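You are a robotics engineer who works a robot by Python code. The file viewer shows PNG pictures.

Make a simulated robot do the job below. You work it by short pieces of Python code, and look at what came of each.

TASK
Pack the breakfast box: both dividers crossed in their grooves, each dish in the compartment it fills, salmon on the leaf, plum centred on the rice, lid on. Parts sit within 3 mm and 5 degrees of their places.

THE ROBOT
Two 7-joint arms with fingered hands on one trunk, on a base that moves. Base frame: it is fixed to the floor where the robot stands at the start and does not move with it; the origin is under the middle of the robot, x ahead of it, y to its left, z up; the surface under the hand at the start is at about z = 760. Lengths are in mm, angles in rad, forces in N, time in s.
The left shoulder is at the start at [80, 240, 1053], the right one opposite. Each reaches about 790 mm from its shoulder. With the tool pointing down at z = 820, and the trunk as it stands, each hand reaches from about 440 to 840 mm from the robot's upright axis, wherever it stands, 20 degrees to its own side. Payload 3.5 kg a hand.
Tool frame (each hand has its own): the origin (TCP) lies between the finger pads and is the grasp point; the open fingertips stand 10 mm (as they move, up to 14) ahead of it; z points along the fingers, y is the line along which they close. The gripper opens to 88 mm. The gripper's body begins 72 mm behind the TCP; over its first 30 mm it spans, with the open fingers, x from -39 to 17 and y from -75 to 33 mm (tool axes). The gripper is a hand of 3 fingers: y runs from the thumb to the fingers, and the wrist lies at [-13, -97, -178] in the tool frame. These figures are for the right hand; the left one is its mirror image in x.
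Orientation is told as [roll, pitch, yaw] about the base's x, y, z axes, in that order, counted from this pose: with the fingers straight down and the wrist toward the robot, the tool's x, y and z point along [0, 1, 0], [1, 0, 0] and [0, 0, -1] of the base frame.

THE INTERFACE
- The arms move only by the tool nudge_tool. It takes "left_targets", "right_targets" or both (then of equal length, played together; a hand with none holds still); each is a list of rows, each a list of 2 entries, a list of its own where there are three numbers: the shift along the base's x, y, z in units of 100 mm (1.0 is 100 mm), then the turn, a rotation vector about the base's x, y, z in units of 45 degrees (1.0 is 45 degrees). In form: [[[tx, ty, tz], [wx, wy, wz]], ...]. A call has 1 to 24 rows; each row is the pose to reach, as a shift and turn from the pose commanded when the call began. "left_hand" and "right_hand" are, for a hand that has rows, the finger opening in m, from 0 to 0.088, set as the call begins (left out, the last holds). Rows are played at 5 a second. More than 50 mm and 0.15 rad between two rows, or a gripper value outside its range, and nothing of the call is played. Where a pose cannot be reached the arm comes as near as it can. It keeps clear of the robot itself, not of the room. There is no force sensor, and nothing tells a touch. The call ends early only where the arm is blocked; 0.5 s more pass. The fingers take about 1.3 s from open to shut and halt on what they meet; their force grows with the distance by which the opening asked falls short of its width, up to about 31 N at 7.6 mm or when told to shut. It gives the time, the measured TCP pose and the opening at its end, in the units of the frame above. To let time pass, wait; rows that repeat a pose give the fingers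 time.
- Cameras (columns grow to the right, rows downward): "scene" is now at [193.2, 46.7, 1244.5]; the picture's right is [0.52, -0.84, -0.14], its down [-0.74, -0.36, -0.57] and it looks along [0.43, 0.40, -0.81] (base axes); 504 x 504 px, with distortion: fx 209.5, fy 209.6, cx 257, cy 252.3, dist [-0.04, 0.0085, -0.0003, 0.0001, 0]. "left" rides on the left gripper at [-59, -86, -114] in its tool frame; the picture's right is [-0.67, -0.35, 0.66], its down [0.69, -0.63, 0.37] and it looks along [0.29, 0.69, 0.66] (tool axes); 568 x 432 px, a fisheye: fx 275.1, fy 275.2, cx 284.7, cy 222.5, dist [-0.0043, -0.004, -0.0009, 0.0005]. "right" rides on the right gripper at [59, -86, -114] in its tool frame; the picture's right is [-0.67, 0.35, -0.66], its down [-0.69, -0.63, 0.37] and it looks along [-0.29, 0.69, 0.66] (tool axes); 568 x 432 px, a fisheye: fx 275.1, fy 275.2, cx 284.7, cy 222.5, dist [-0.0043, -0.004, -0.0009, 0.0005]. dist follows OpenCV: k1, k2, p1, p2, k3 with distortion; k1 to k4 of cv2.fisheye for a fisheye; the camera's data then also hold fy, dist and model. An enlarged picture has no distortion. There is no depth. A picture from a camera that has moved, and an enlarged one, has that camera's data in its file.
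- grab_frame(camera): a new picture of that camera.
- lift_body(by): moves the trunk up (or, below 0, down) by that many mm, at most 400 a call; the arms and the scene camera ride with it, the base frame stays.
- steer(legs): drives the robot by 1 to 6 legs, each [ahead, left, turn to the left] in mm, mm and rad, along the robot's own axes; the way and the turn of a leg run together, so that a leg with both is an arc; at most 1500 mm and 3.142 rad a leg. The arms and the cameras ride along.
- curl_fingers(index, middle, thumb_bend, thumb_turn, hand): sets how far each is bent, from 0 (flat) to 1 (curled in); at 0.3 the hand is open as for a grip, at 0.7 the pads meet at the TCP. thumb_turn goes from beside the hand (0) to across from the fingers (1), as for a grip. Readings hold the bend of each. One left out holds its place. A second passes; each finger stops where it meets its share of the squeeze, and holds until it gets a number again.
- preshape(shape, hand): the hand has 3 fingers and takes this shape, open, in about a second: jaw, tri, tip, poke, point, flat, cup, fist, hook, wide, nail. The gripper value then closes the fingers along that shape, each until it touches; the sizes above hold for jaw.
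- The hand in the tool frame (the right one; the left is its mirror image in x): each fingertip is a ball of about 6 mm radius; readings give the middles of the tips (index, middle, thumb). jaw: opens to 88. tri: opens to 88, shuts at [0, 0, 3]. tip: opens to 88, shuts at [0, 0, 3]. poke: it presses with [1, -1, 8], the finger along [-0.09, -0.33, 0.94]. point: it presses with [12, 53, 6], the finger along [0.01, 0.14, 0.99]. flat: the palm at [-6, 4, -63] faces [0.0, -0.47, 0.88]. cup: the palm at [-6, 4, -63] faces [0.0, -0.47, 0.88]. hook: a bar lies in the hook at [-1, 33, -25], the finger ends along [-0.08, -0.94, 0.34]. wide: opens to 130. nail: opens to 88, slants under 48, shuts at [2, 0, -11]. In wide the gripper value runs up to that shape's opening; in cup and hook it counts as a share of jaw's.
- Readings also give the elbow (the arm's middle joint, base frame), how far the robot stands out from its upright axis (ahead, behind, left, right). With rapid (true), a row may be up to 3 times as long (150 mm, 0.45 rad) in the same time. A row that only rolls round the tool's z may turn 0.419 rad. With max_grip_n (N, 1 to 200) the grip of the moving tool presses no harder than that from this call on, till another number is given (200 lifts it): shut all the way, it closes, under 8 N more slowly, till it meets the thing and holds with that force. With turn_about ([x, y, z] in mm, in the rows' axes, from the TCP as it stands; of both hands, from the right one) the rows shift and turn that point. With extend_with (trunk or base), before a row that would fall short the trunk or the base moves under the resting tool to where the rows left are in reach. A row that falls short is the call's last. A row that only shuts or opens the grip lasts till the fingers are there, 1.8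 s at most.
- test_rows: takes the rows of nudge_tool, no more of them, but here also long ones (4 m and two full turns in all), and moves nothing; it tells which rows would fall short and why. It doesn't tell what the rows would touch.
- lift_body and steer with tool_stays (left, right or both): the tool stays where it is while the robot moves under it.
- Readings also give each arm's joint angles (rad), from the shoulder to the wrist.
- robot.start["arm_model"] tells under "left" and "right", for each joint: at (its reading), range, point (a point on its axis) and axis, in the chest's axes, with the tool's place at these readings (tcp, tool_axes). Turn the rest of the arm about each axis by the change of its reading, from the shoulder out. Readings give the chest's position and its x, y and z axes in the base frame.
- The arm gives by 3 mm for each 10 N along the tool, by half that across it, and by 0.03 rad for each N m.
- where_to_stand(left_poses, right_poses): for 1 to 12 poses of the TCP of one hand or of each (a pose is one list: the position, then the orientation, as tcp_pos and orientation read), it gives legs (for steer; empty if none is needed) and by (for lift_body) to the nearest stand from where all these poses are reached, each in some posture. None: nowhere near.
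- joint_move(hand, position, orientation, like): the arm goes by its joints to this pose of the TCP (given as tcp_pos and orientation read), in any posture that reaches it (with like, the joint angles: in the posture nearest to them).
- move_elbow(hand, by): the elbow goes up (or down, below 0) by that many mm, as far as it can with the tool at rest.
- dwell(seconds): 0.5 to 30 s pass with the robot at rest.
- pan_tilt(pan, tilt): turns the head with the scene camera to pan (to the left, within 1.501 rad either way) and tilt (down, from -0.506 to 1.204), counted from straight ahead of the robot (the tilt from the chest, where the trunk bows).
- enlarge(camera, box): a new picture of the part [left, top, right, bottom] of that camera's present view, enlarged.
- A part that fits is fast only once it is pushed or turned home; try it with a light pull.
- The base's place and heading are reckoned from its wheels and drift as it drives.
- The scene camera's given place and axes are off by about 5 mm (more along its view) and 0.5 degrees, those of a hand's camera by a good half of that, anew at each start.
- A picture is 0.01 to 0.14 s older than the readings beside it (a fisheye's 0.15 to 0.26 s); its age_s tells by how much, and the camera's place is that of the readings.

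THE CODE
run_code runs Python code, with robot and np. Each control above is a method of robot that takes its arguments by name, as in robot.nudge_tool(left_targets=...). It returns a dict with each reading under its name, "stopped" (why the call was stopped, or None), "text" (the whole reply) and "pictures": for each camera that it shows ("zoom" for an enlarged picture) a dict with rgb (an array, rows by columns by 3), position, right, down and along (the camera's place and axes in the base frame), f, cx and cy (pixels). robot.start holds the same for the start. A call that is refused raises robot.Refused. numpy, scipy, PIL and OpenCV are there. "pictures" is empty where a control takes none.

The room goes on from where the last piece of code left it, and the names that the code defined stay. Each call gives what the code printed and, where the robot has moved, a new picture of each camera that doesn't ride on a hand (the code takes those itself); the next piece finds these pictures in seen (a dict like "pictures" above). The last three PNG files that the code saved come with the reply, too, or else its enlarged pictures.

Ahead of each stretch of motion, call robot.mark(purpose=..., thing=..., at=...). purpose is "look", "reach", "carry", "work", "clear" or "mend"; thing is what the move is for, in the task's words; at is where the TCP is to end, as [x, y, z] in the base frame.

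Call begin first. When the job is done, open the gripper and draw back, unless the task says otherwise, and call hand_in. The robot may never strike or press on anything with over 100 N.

Request:
begin()

```text
The code runs in /workdir/runs/start0.
time: 0.0
left_tcp_pos: [386.9, 405.2, 1036.9]
left_orientation: [0.001, 0.0, 0.0]
left_opening: 87.8
left_shape: jaw
left_bend: [0.3, 0.3, 0.3, 0.97]
left_fingertips: [[-5.2, 48.9, 2.0], [9.0, 50.1, 3.2], [1.2, -49.8, 0.9]]
left_joint angles: [-0.276, 1.531, 1.154, 2.197, 2.197, -1.857, 1.134]
left_elbow: [75.4, 544.3, 1068.4]
right_tcp_pos: [439.3, -340.4, 1037.6]
right_orientation: [0.0, 0.001, -0.001]
right_opening: 87.4
right_shape: jaw
right_bend: [0.3, 0.3, 0.3, 0.97]
right_fingertips: [[4.8, 50.0, 2.5], [-8.8, 49.9, 3.3], [0.0, -50.5, 1.2]]
right_joint angles: [1.152, 2.121, -0.546, 2.246, -1.749, 1.274, -2.752]
right_elbow: [94.7, -504.0, 1197.0]
trunk travel left (down, up): [-143.0, 311.0]
robot x, y, heading: [1.5, -4.9, -0.001]
stands out: [502.0, 235.0, 608.0, 583.0]
chest position: [48.6, 0.3, 1059.1]
chest axes: [[0.967, -0.0001, -0.2547], [0.0, 1.0, -0.0003], [0.2547, 0.0002, 0.967]]
head pan, tilt: [0.569, 0.737]
at 0 s; pictures: scene
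```

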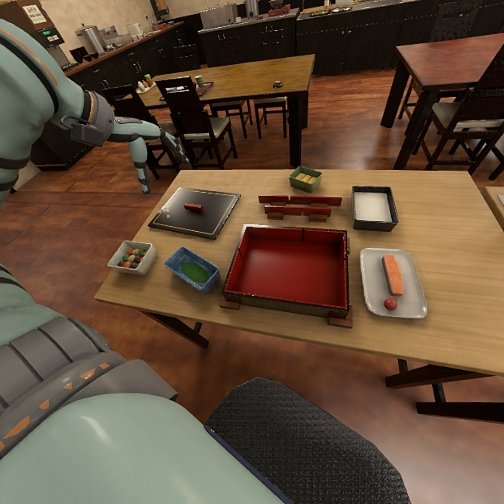

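```python
import numpy as np, cv2
from PIL import Image
s=robot.start
print(s.keys())
p=s['pictures']['scene']
for k,v in p.items():
    if k!='rgb': print(k,v)
print(s['arm_model'])
r=robot.enlarge(camera='scene',box=[200,150,380,330])
print(r['text'])
r=robot.enlarge(camera='scene',box=[95,165,255,325])
r=robot.enlarge(camera='scene',box=[310,170,470,330])
```

```text
dict_keys(['stopped', 'text', 'time', 'left_tcp_pos', 'left_orientation', 'left_opening', 'left_shape', 'left_bend', 'left_fingertips', 'left_joint angles', 'left_elbow', 'right_tcp_pos', 'right_orientation', 'right_opening', 'right_shape', 'right_bend', 'right_fingertips', 'right_joint angles', 'right_elbow', 'trunk travel left (down, up)', 'robot x, y, heading', 'stands out', 'chest position', 'chest axes', 'head pan, tilt', 'pictures', 'arm_model'])
position [ 193.2   46.7 1244.5]
right [ 0.5213 -0.8423 -0.1371]
down [-0.7359 -0.3624 -0.572 ]
along [ 0.4321  0.3991 -0.8087]
f 209.5
cx 257.0
cy 252.3
fy 209.6
dist [-0.04    0.0085 -0.0003  0.0001  0.    ]
model radial
age_s 0.017
{'left': {'at': [-0.27506, 1.52978, 1.15279, 2.19807, 2.19824, -1.85668, 1.13516], 'range': [[-1.15192, 2.96706], [-0.40143, 2.56563], [-2.56563, 2.56563], [0.03491, 2.51327], [-2.86234, 2.86234], [-2.86234, 2.86234], [-3.00197, 3.00197]], 'point': [[37.2, 172.7, 0.7], [31.8, 239.9, 1.5], [23.6, 329.8, -1.1], [22.5, 542.0, 15.2], [81.9, 519.0, 87.0], [190.3, 418.0, 212.8], [233.5, 417.9, 178.8]], 'axis': [[0.0008, -0.9553, -0.2958], [0.963, 0.0804, -0.2572], [0.0908, -0.9954, 0.0289], [0.7771, 0.0527, -0.6272], [-0.5576, 0.5199, -0.6471], [-0.8786, -0.3644, -0.3087], [-0.7864, 0.0001, 0.6177]], 'slides': [False, False, False, False, False, False, False], 'tcp': [329.5, 405.3, 65.7], 'tool_axes': [[0.0009, 1.0, 0.0009], [0.9666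, -0.0011, 0.2563], [0.2563, 0.0006, -0.9666]]}, 'right': {'at': [1.15227, 2.12023, -0.54646, 2.24676, -1.74952, 1.27496, -2.75308], 'range': [[-1.15192, 2.96706], [-0.40143, 2.56563], [-2.56563, 2.56563], [0.03491, 2.51327], [-2.86234, 2.86234], [-2.86234, 2.86234], [-3.00197, 3.00197]], 'point': [[37.3, -173.3, 0.7], [55.4, -237.2, 12.0], [35.0, -318.1, 46.4], [10.5, -505.7, 143.9], [90.5, -470.3, 183.4], [240.2, -354.1, 226.5], [283.5, -354.1, 192.5]], 'axis': [[-0.0006, -0.9554, 0.2953], [-0.4044, -0.2698, -0.8739], [-0.2264, -0.8962, 0.3815], [-0.5469, 0.441, 0.7116], [0.7704, 0.5978, 0.2216], [0.1903, 0.8015, -0.5668], [0.7861, 0.0003, -0.6181]], 'slides': [False, False, False, False, False, False, False], 'tcp': [379.4, -341.4, 79.4], 'tool_axes': [[-0.0001, 1.0, 0.0003], [0.9667, 0.0, 0.2559], [0.2559, 0.0003, -0.9667]]}}
2.75 times; it has an f, cx and cy of its own
at 0 s; pictures: 002_zoom.png, 003_zoom.png, 004_zoom.png
```

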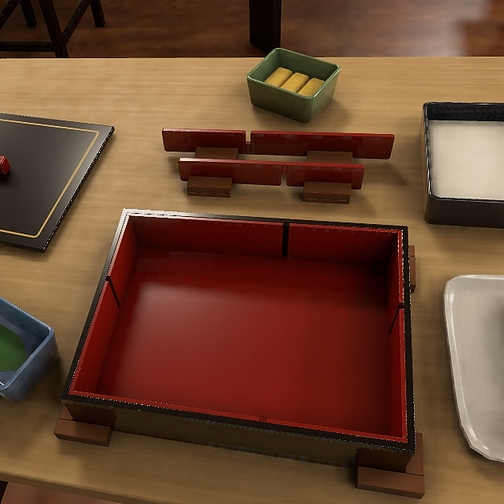

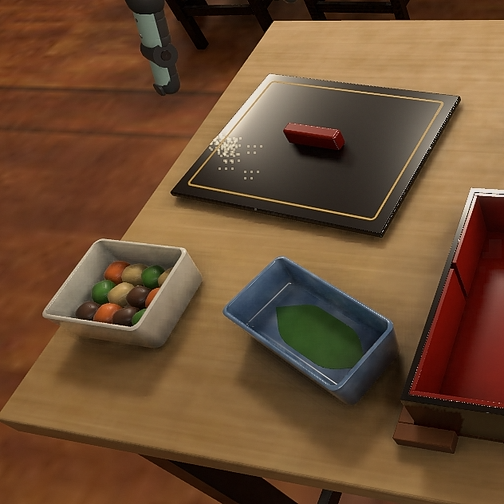

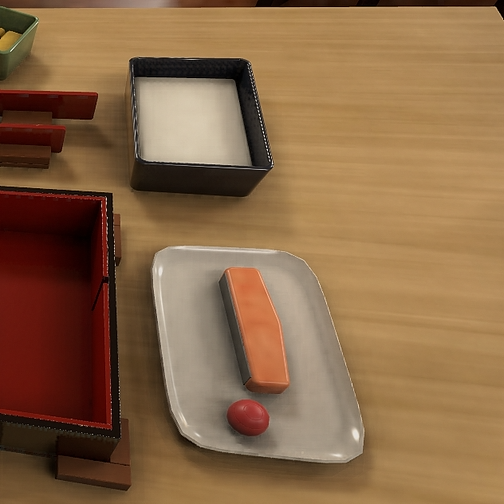

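```python
import os
def ray(p,u,v):
    model=p.get('model',None); d=p.get('dist',None)
    fx=p['f']; fy=p.get('fy',fx)
    K=np.array([[fx,0,p['cx']],[0,fy,p['cy']],[0,0,1.]])
    pt=np.array([[[u,v]]],float)
    if d is not None and len(d)==4 and np.any(d):
        xy=cv2.fisheye.undistortPoints(pt,K,np.array(d,float))[0,0]
    elif d is not None and len(d)==5:
        xy=cv2.undistortPointsIter(pt,K,np.array(d,float),None,None,(3,50,1e-9))[0,0]
    else:
        xy=np.array([(u-p['cx'])/fx,(v-p['cy'])/fy])
    r=xy[0]*np.array(p['right'])+xy[1]*np.array(p['down'])+np.array(p['along'])
    return np.array(p['position'],float), r/np.linalg.norm(r)
def onz(p,u,v,z):
    o,r=ray(p,u,v); return o+r*(z-o[2])/r[2]
def proj(p,P):
    P=np.atleast_2d(np.array(P,float))-np.array(p['position'])
    c=np.stack([P@np.array(p['right']),P@np.array(p['down']),P@np.array(p['along'])],1)
    fx=p['f']; fy=p.get('fy',fx); d=p.get('dist',None)
    K=np.array([[fx,0,p['cx']],[0,fy,p['cy']],[0,0,1.]])
    if d is not None and len(d)==4 and np.any(d):
        rr=np.hypot(c[:,0],c[:,1]); th=np.arctan2(rr,c[:,2])
        td=th*(1+d[0]*th**2+d[1]*th**4+d[2]*th**6+d[3]*th**8)
        return np.stack([p['cx']+fx*td*c[:,0]/rr,p['cy']+fy*td*c[:,1]/rr],1)
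    if d is None or len(d)!=5: d=[0,0,0,0,0]
    return cv2.projectPoints(c.reshape(-1,1,3),np.zeros(3),np.zeros(3),K,np.array(d,float))[0].reshape(-1,2)
def tri(obs):
    A=np.zeros((3,3)); b=np.zeros(3)
    for p,u,v in obs:
        o,r=ray(p,u,v); M=np.eye(3)-np.outer(r,r); A+=M; b+=M@o
    X=np.linalg.solve(A,b)
    res=[np.linalg.norm(np.cross(X-ray(p,u,v)[0],ray(p,u,v)[1])) for p,u,v in obs]
    return X,res
np.set_printoptions(precision=1,suppress=True,linewidth=150)
S0=s['pictures']['scene']
rl=robot.grab_frame(camera='left'); L0=rl['pictures']['left']
rr=robot.grab_frame(camera='right'); R0=rr['pictures']['right']
print({k:v for k,v in L0.items() if k!='rgb'})
print({k:v for k,v in R0.items() if k!='rgb'})
Image.fromarray(L0['rgb']).resize((1136,864),Image.LANCZOS).save('L0.png'); Image.fromarray(R0['rgb']).resize((1136,864),Image.LANCZOS).save('R0.png')
for n,(u,v) in dict(tabFL=(95,298),tabBL=(183,169),tabBR=(467,171),tabFR=(503,372),lid=(193,208),white=(132,258),blue=(192,270),green=(305,180),rice=(374,208),tray=(392,283),box=(290,275),div=(298,208)).items():
    print(n,onz(S0,u,v,760))
print(os.listdir('.'))
```

```text
{'position': array([ 300.6,  347. , 1152.3]), 'right': array([-0.3, -0.7, -0.7]), 'down': array([-0.6,  0.7, -0.4]), 'along': array([ 0.7,  0.3, -0.7]), 'f': 275.1, 'cx': 284.7, 'cy': 222.5, 'fy': 275.2, 'dist': array([-0., -0., -0.,  0.]), 'model': 'fisheye', 'age_s': 0.22}
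{'position': array([ 351.2, -282. , 1152.1]), 'right': array([ 0.3, -0.7,  0.7]), 'down': array([-0.6, -0.7, -0.4]), 'along': array([ 0.7, -0.3, -0.7]), 'f': 275.1, 'cx': 284.7, 'cy': 222.5, 'fy': 275.2, 'dist': array([-0., -0., -0.,  0.]), 'model': 'fisheye', 'age_s': 0.2}
tabFL [108.2 623.2 760. ]
tabBL [688.2 819.5 760. ]
tabBR [1046.3 -175.7  760. ]
tabFR [ 425.4 -266.7  760. ]
lid [514.9 598.6 760. ]
white [256.2 633.8 760. ]
blue [316.5 421.9 760. ]
green [803.  296.3 760. ]
rice [754.3  46.7 760. ]
tray [520.2 -55.1 760. ]
box [429.1 169.9 760. ]
div [661.5 257.3 760. ]
['now.json', '.link', '.new', 'R0.png', '.mark', '.shown', 'printed.txt', 'pics', 'L0.png']
at 0 s; pictures: L0.png, R0.png
```

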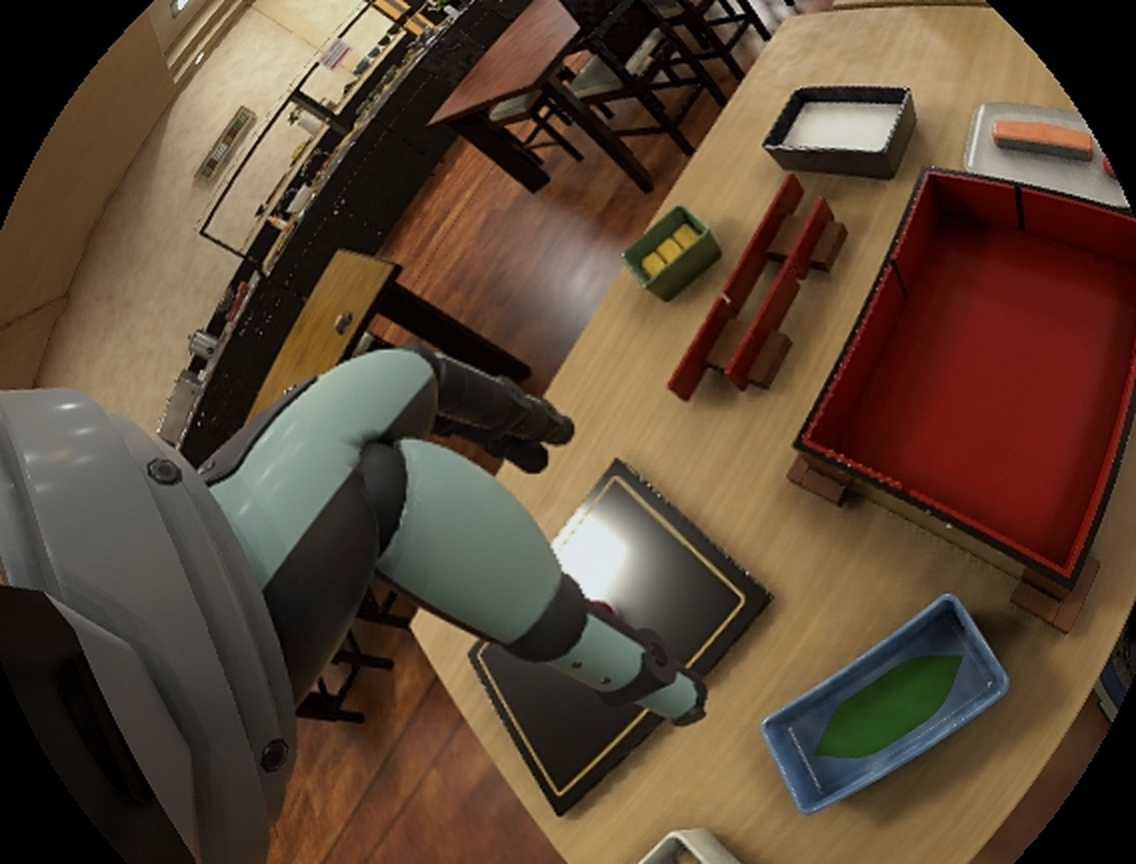

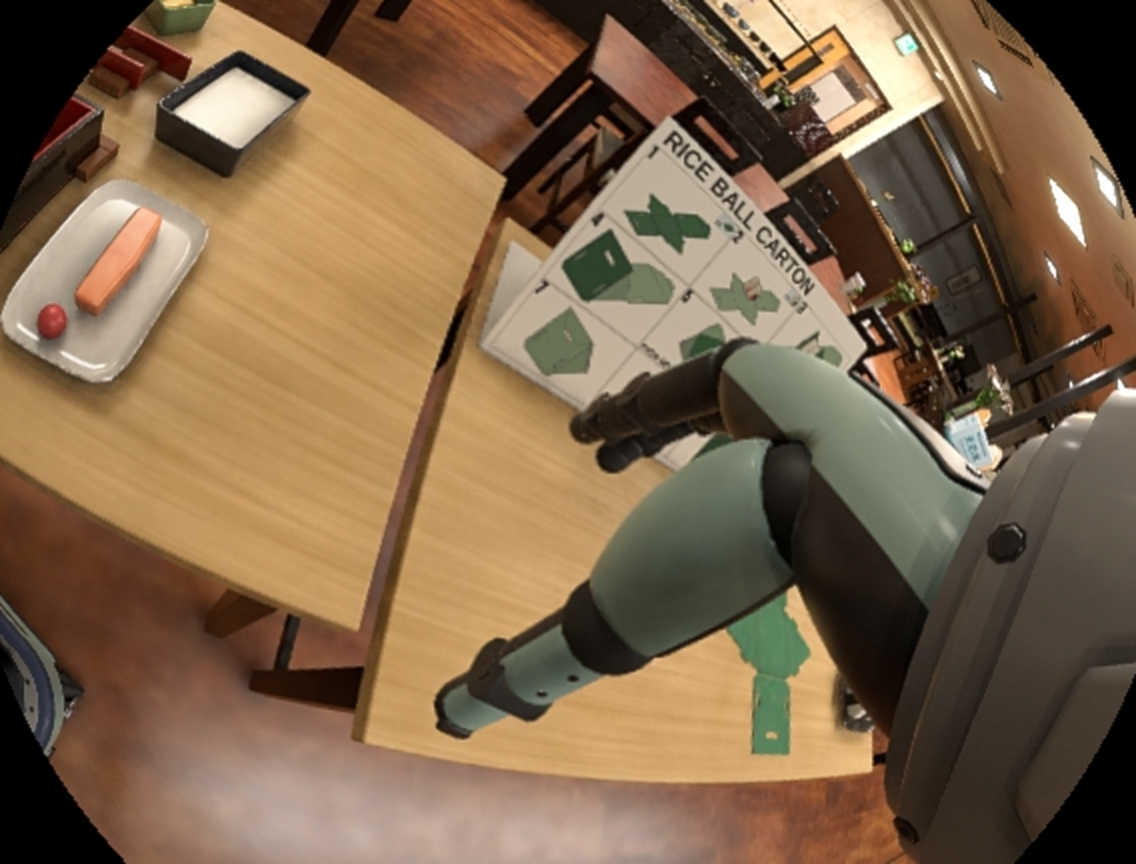

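```python
np.set_printoptions(precision=2,suppress=True,linewidth=150)
Z={}
def zoom(name,cam,box,scale=2,save=True):
    r=robot.enlarge(camera=cam,box=box); p=r['pictures']['zoom']; Z[name]=p
    if save: show(p,name,scale)
    return p
def show(p,name,scale=2,pts=None,lines=None,grid=True):
    im=cv2.resize(p['rgb'],None,fx=scale,fy=scale,interpolation=cv2.INTER_CUBIC).copy()
    H,W=p['rgb'].shape[:2]
    tr=lambda q:(int(round((q[0]+.5)*scale*16-8)),int(round((q[1]+.5)*scale*16-8)))
    if grid:
        for u in range(0,W,50):
            x=int((u+.5)*scale); cv2.line(im,(x,0),(x,8),(255,255,0),1); cv2.putText(im,str(u),(x+2,20),0,.4,(255,255,0),1)
        for v in range(50,H,50):
            y=int((v+.5)*scale); cv2.line(im,(0,y),(8,y),(255,255,0),1); cv2.putText(im,str(v),(10,y+4),0,.4,(255,255,0),1)
    if pts is not None:
        for q in proj(p,pts): cv2.circle(im,tr(q),3*16,(0,255,255),1,cv2.LINE_AA,4)
    if lines is not None:
        for L in lines:
            L=np.array(L,float)
            for a,b in zip(L[:-1],L[1:]):
                q=proj(p,np.linspace(a,b,12))
                for i in range(11): cv2.line(im,tr(q[i]),tr(q[i+1]),(0,255,0),1,cv2.LINE_AA,4)
    Image.fromarray(im).save(name+'.png')
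p=zoom('div_s','scene',[252,164,348,260])
print({k:v for k,v in p.items() if k!='rgb'},p['rgb'].shape)
p=zoom('box_s','scene',[212,200,362,350])
p=zoom('div_l','left',[320,70,470,215])
print({k:v for k,v in p.items() if k!='rgb'},p['rgb'].shape)
```

```text
{'position': array([ 193.2,   46.7, 1244.5]), 'right': array([ 0.52, -0.84, -0.14]), 'down': array([-0.74, -0.36, -0.57]), 'along': array([ 0.43,  0.4 , -0.81]), 'f': 1085.6, 'cx': 26.1, 'cy': 463.5, 'age_s': 0.017} (504, 504, 3)
{'position': array([ 300.6,  347. , 1152.3]), 'right': array([-0.35, -0.67, -0.66]), 'down': array([-0.63,  0.69, -0.36]), 'along': array([ 0.69,  0.29, -0.66]), 'f': 710.1, 'cx': -92.0, 'cy': 564.9, 'age_s': 0.22} (568, 568, 3)
at 0 s; pictures: div_s.png, box_s.png, div_l.png
```

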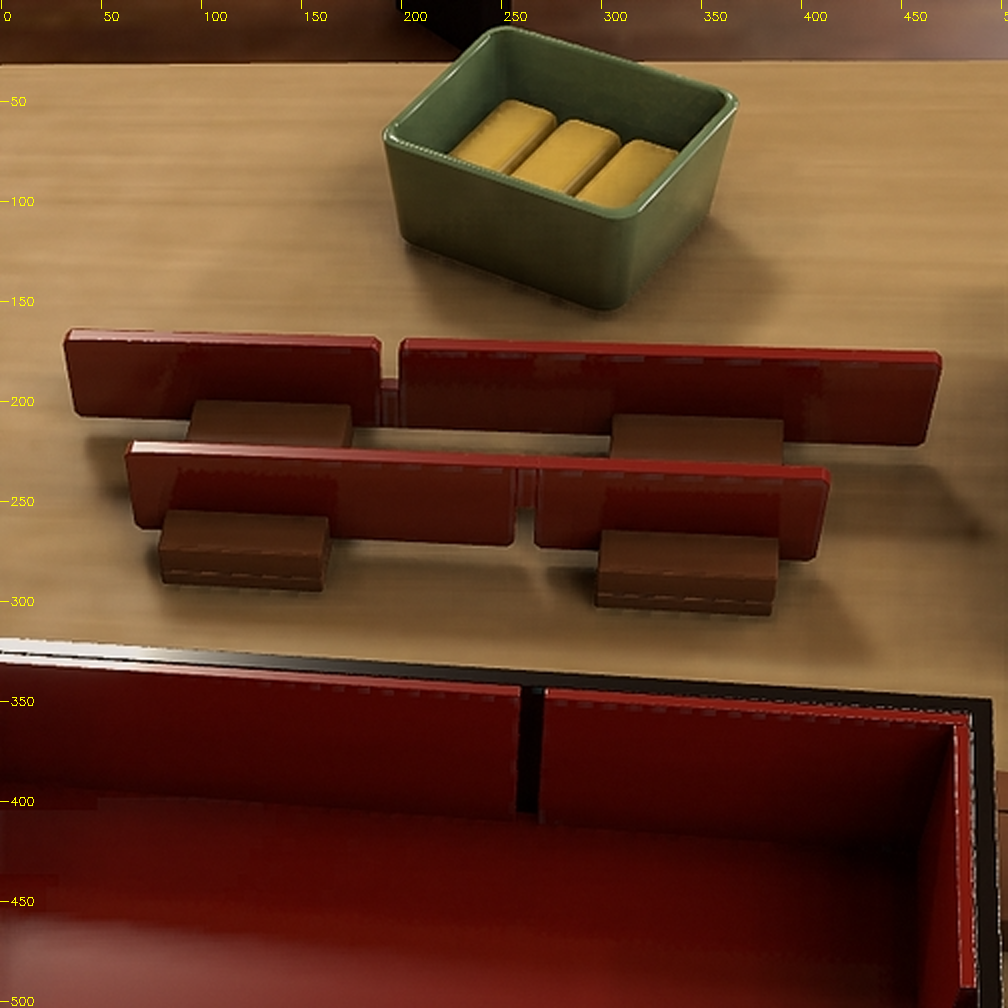

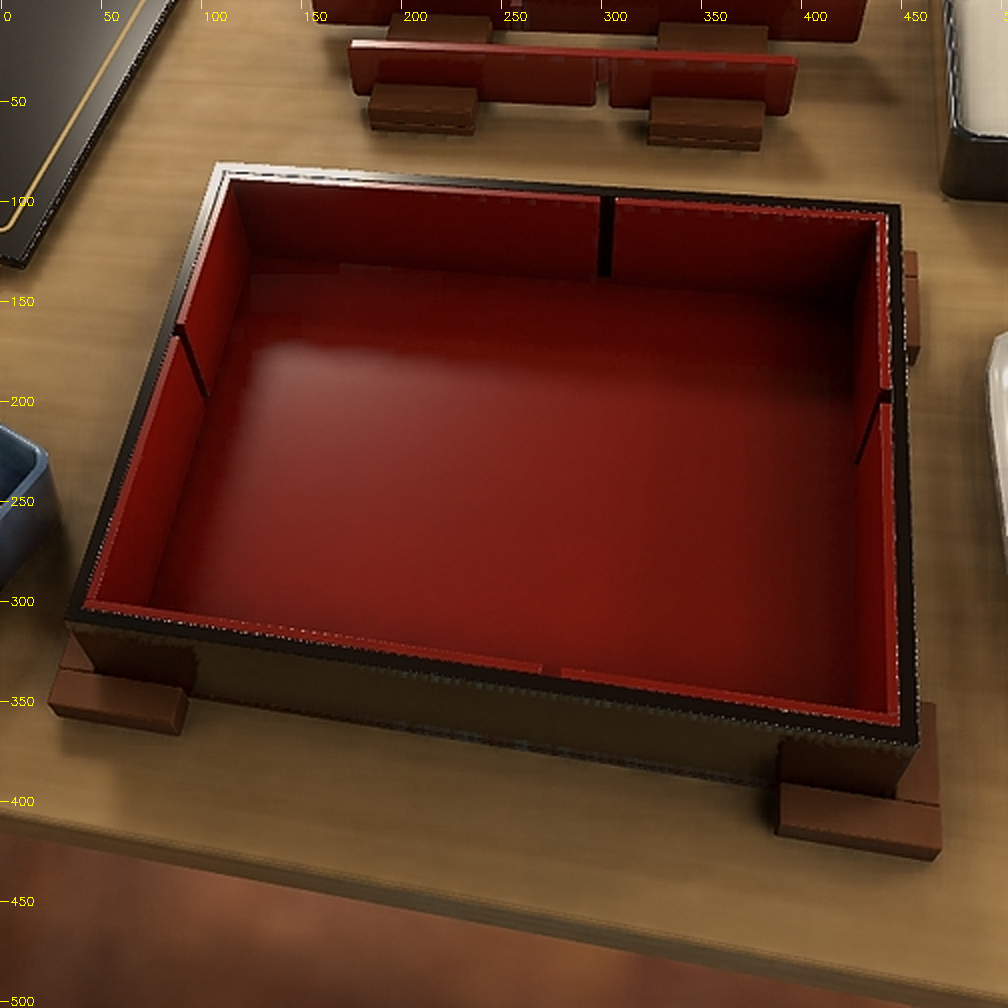

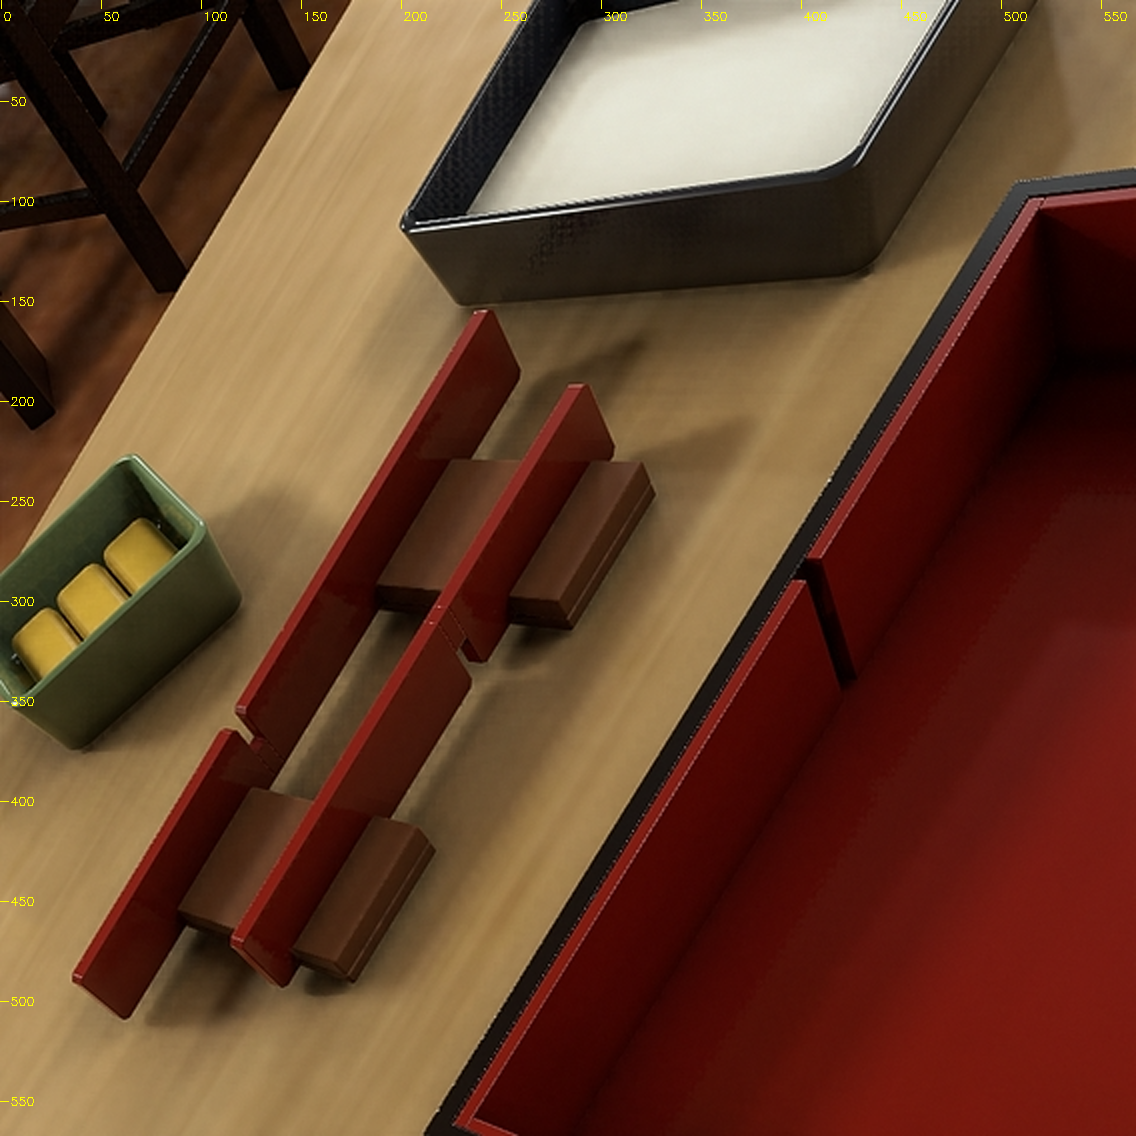

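```python
p=zoom('box_l','left',[385,75,568,330])
p=zoom('rice_s','scene',[335,168,419,252])
p=zoom('rice_r','right',[60,10,170,120])
```

```text
at 0 s; pictures: box_l.png, rice_s.png, rice_r.png
```

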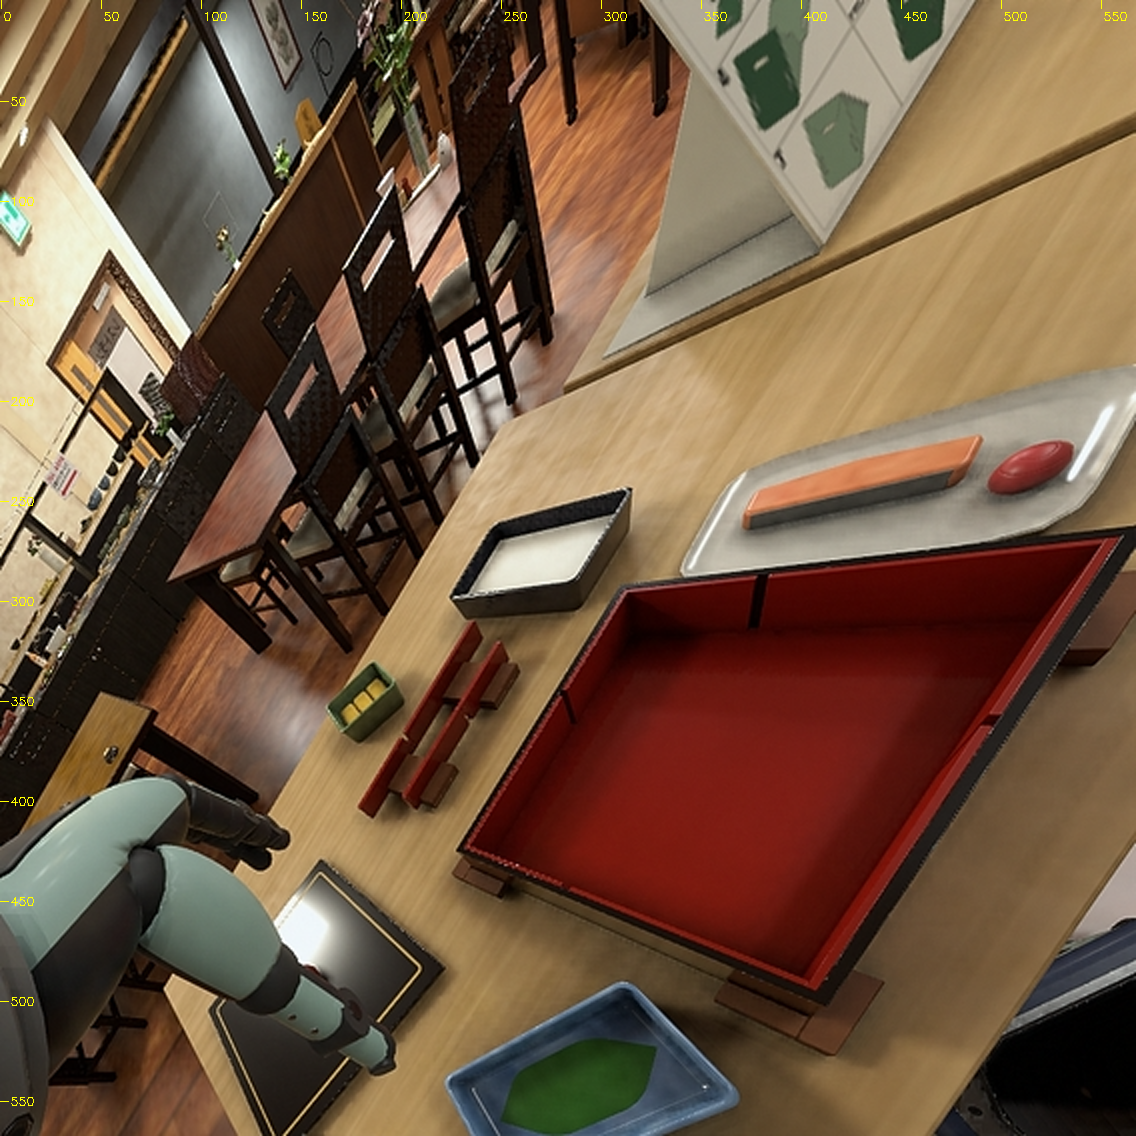

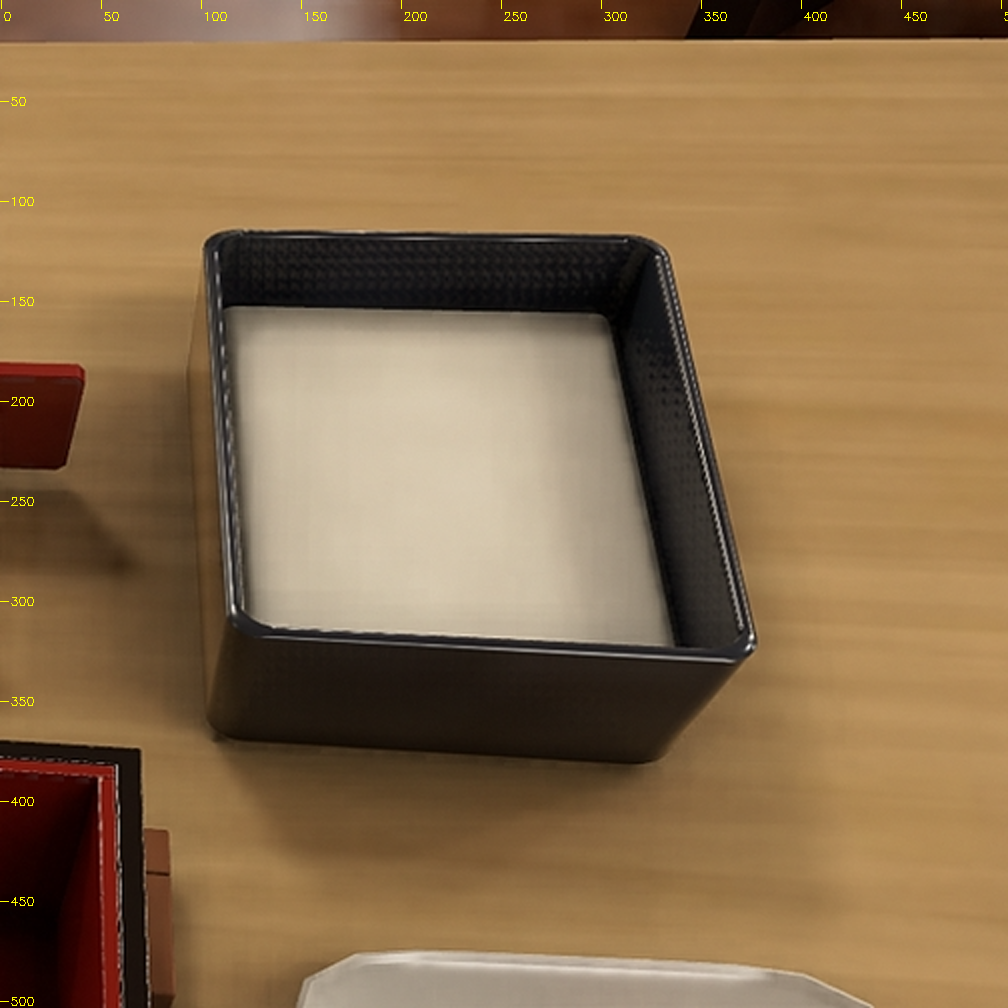

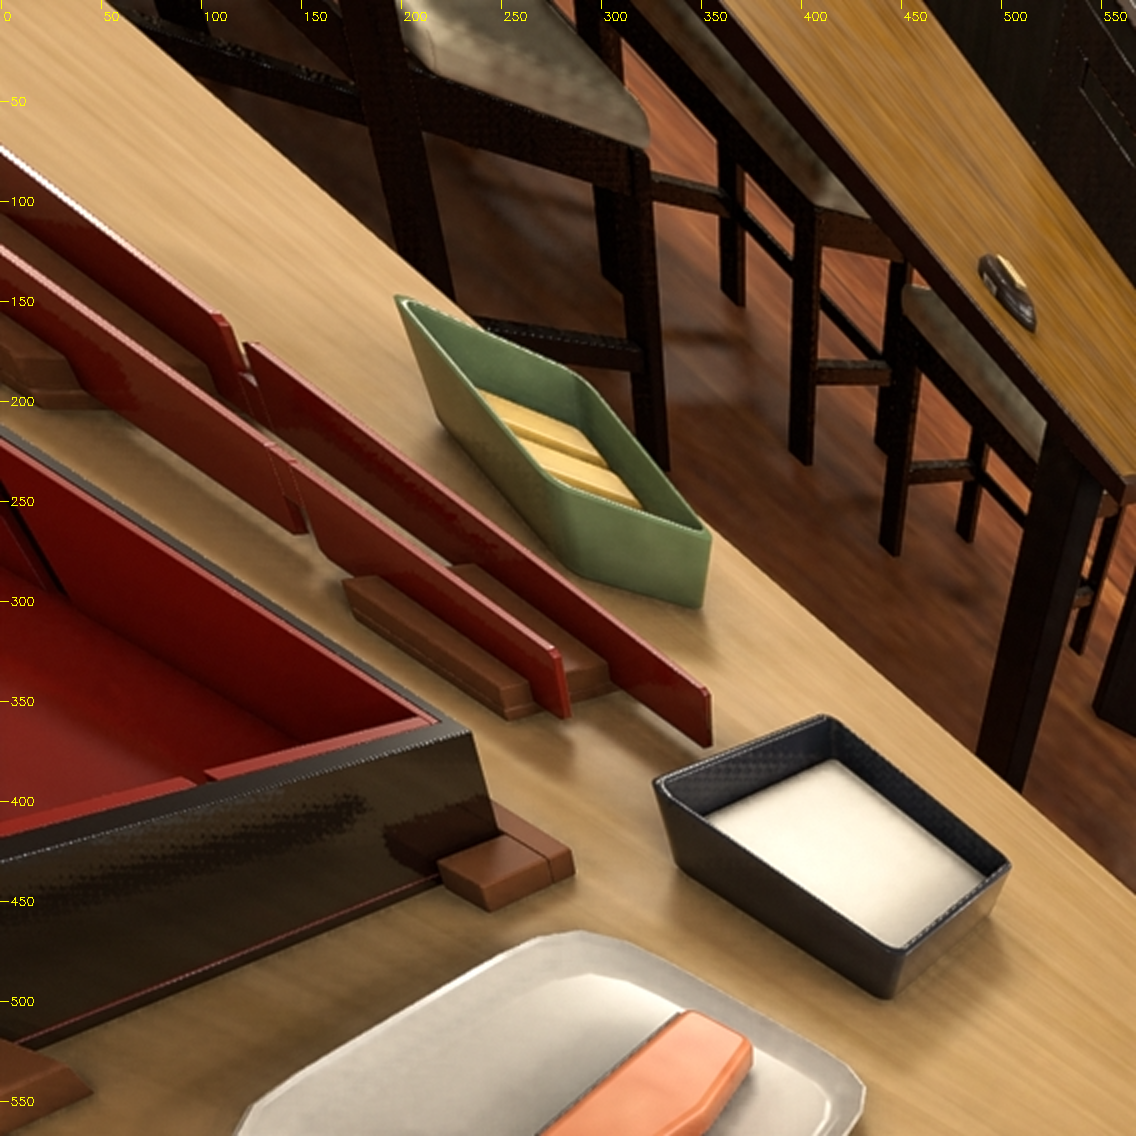

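```python
p=zoom('lid_s','scene',[143,165,247,269])
p=zoom('blue_s','scene',[152,228,236,312])
p=zoom('white_s','scene',[92,218,176,302])
```

```text
at 0 s; pictures: lid_s.png, blue_s.png, white_s.png
```

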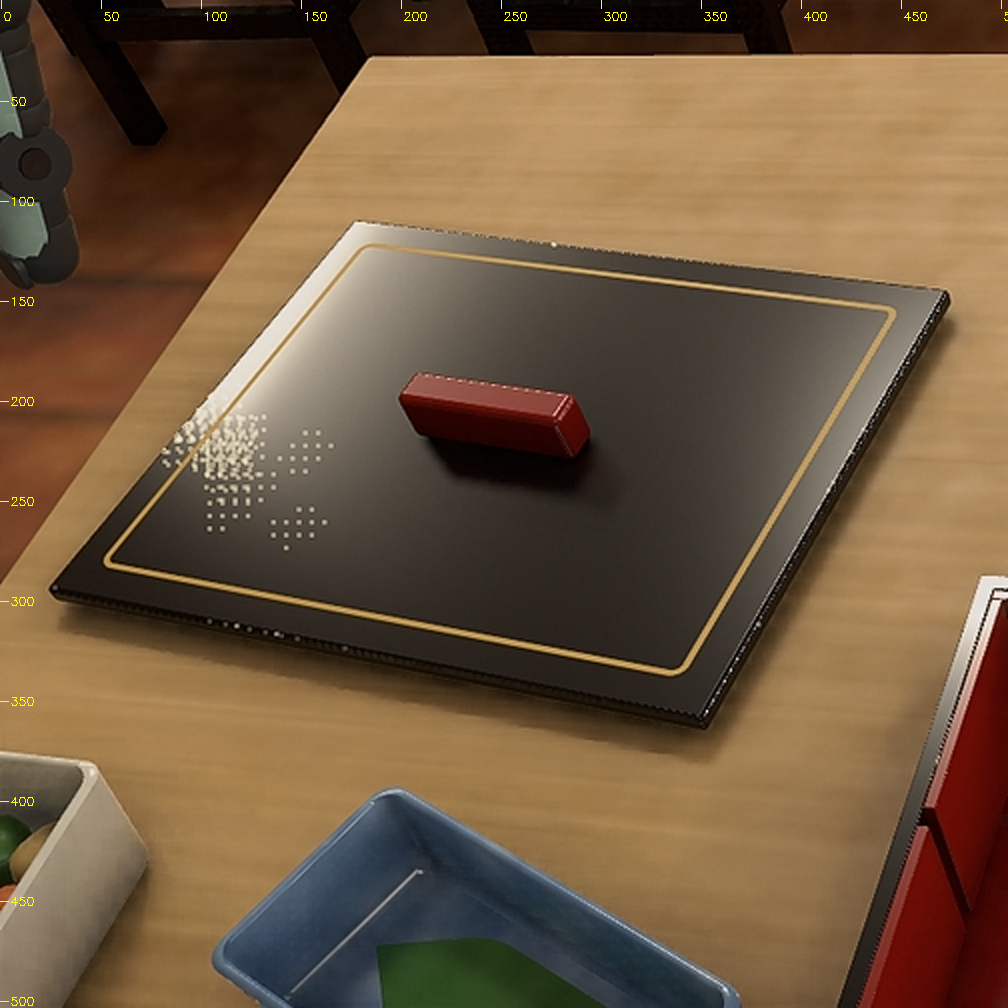

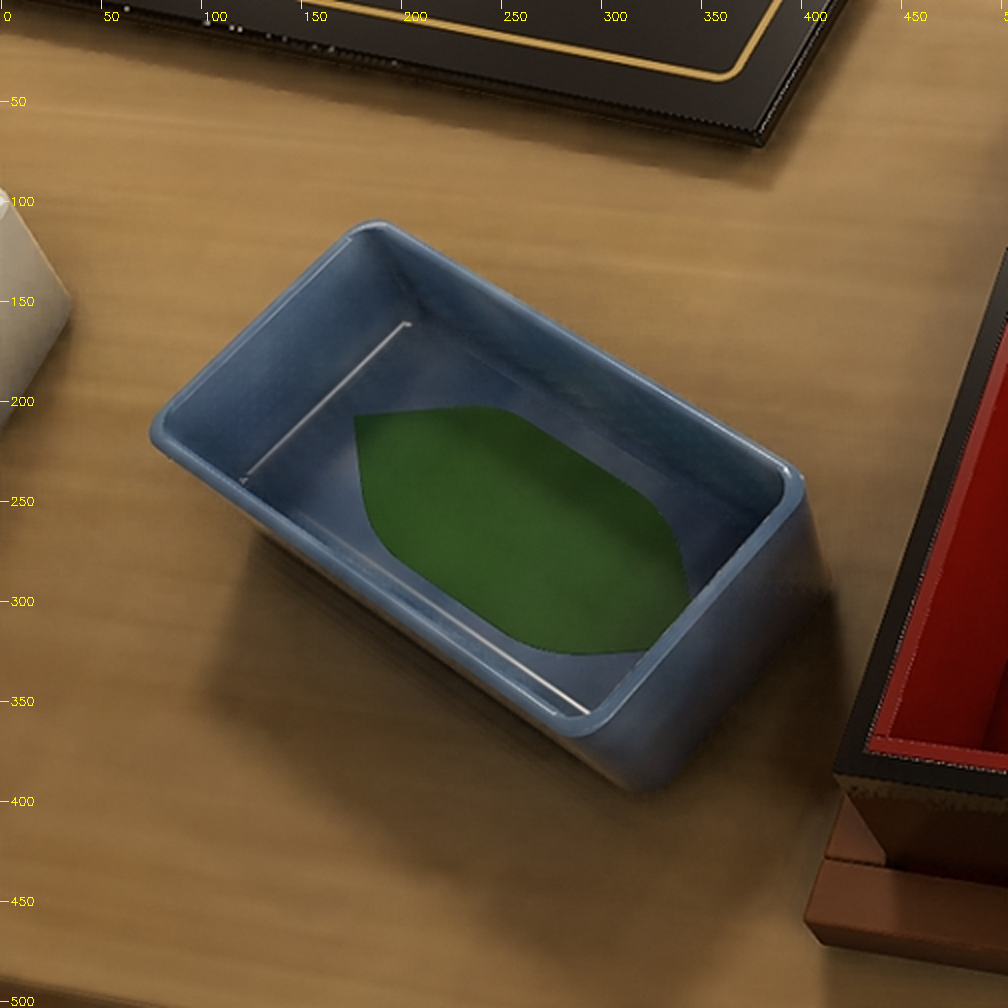

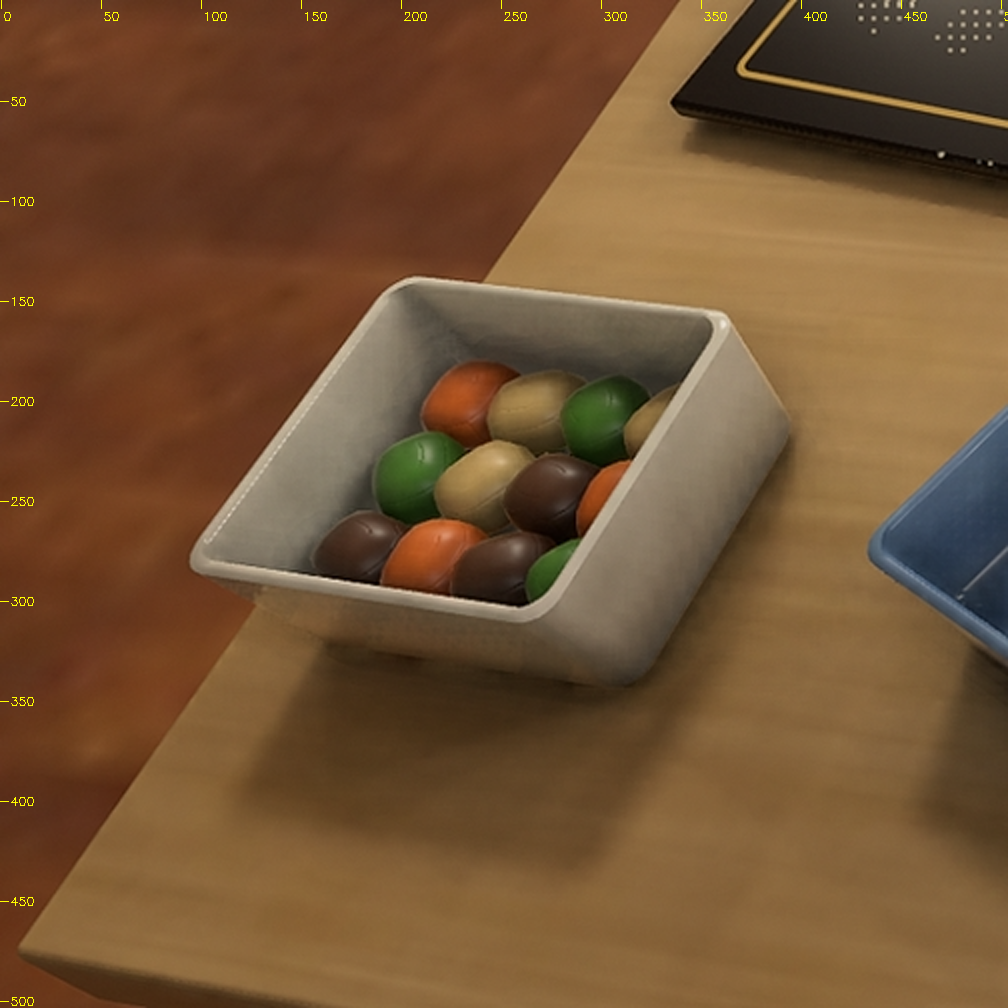

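```python
p=zoom('tray_s','scene',[350,240,436,326])
p=zoom('tray_r','right',[0,80,120,200])
p=zoom('blue_l','left',[370,280,515,425])
```

```text
at 0 s; pictures: tray_s.png, tray_r.png, blue_l.png
```

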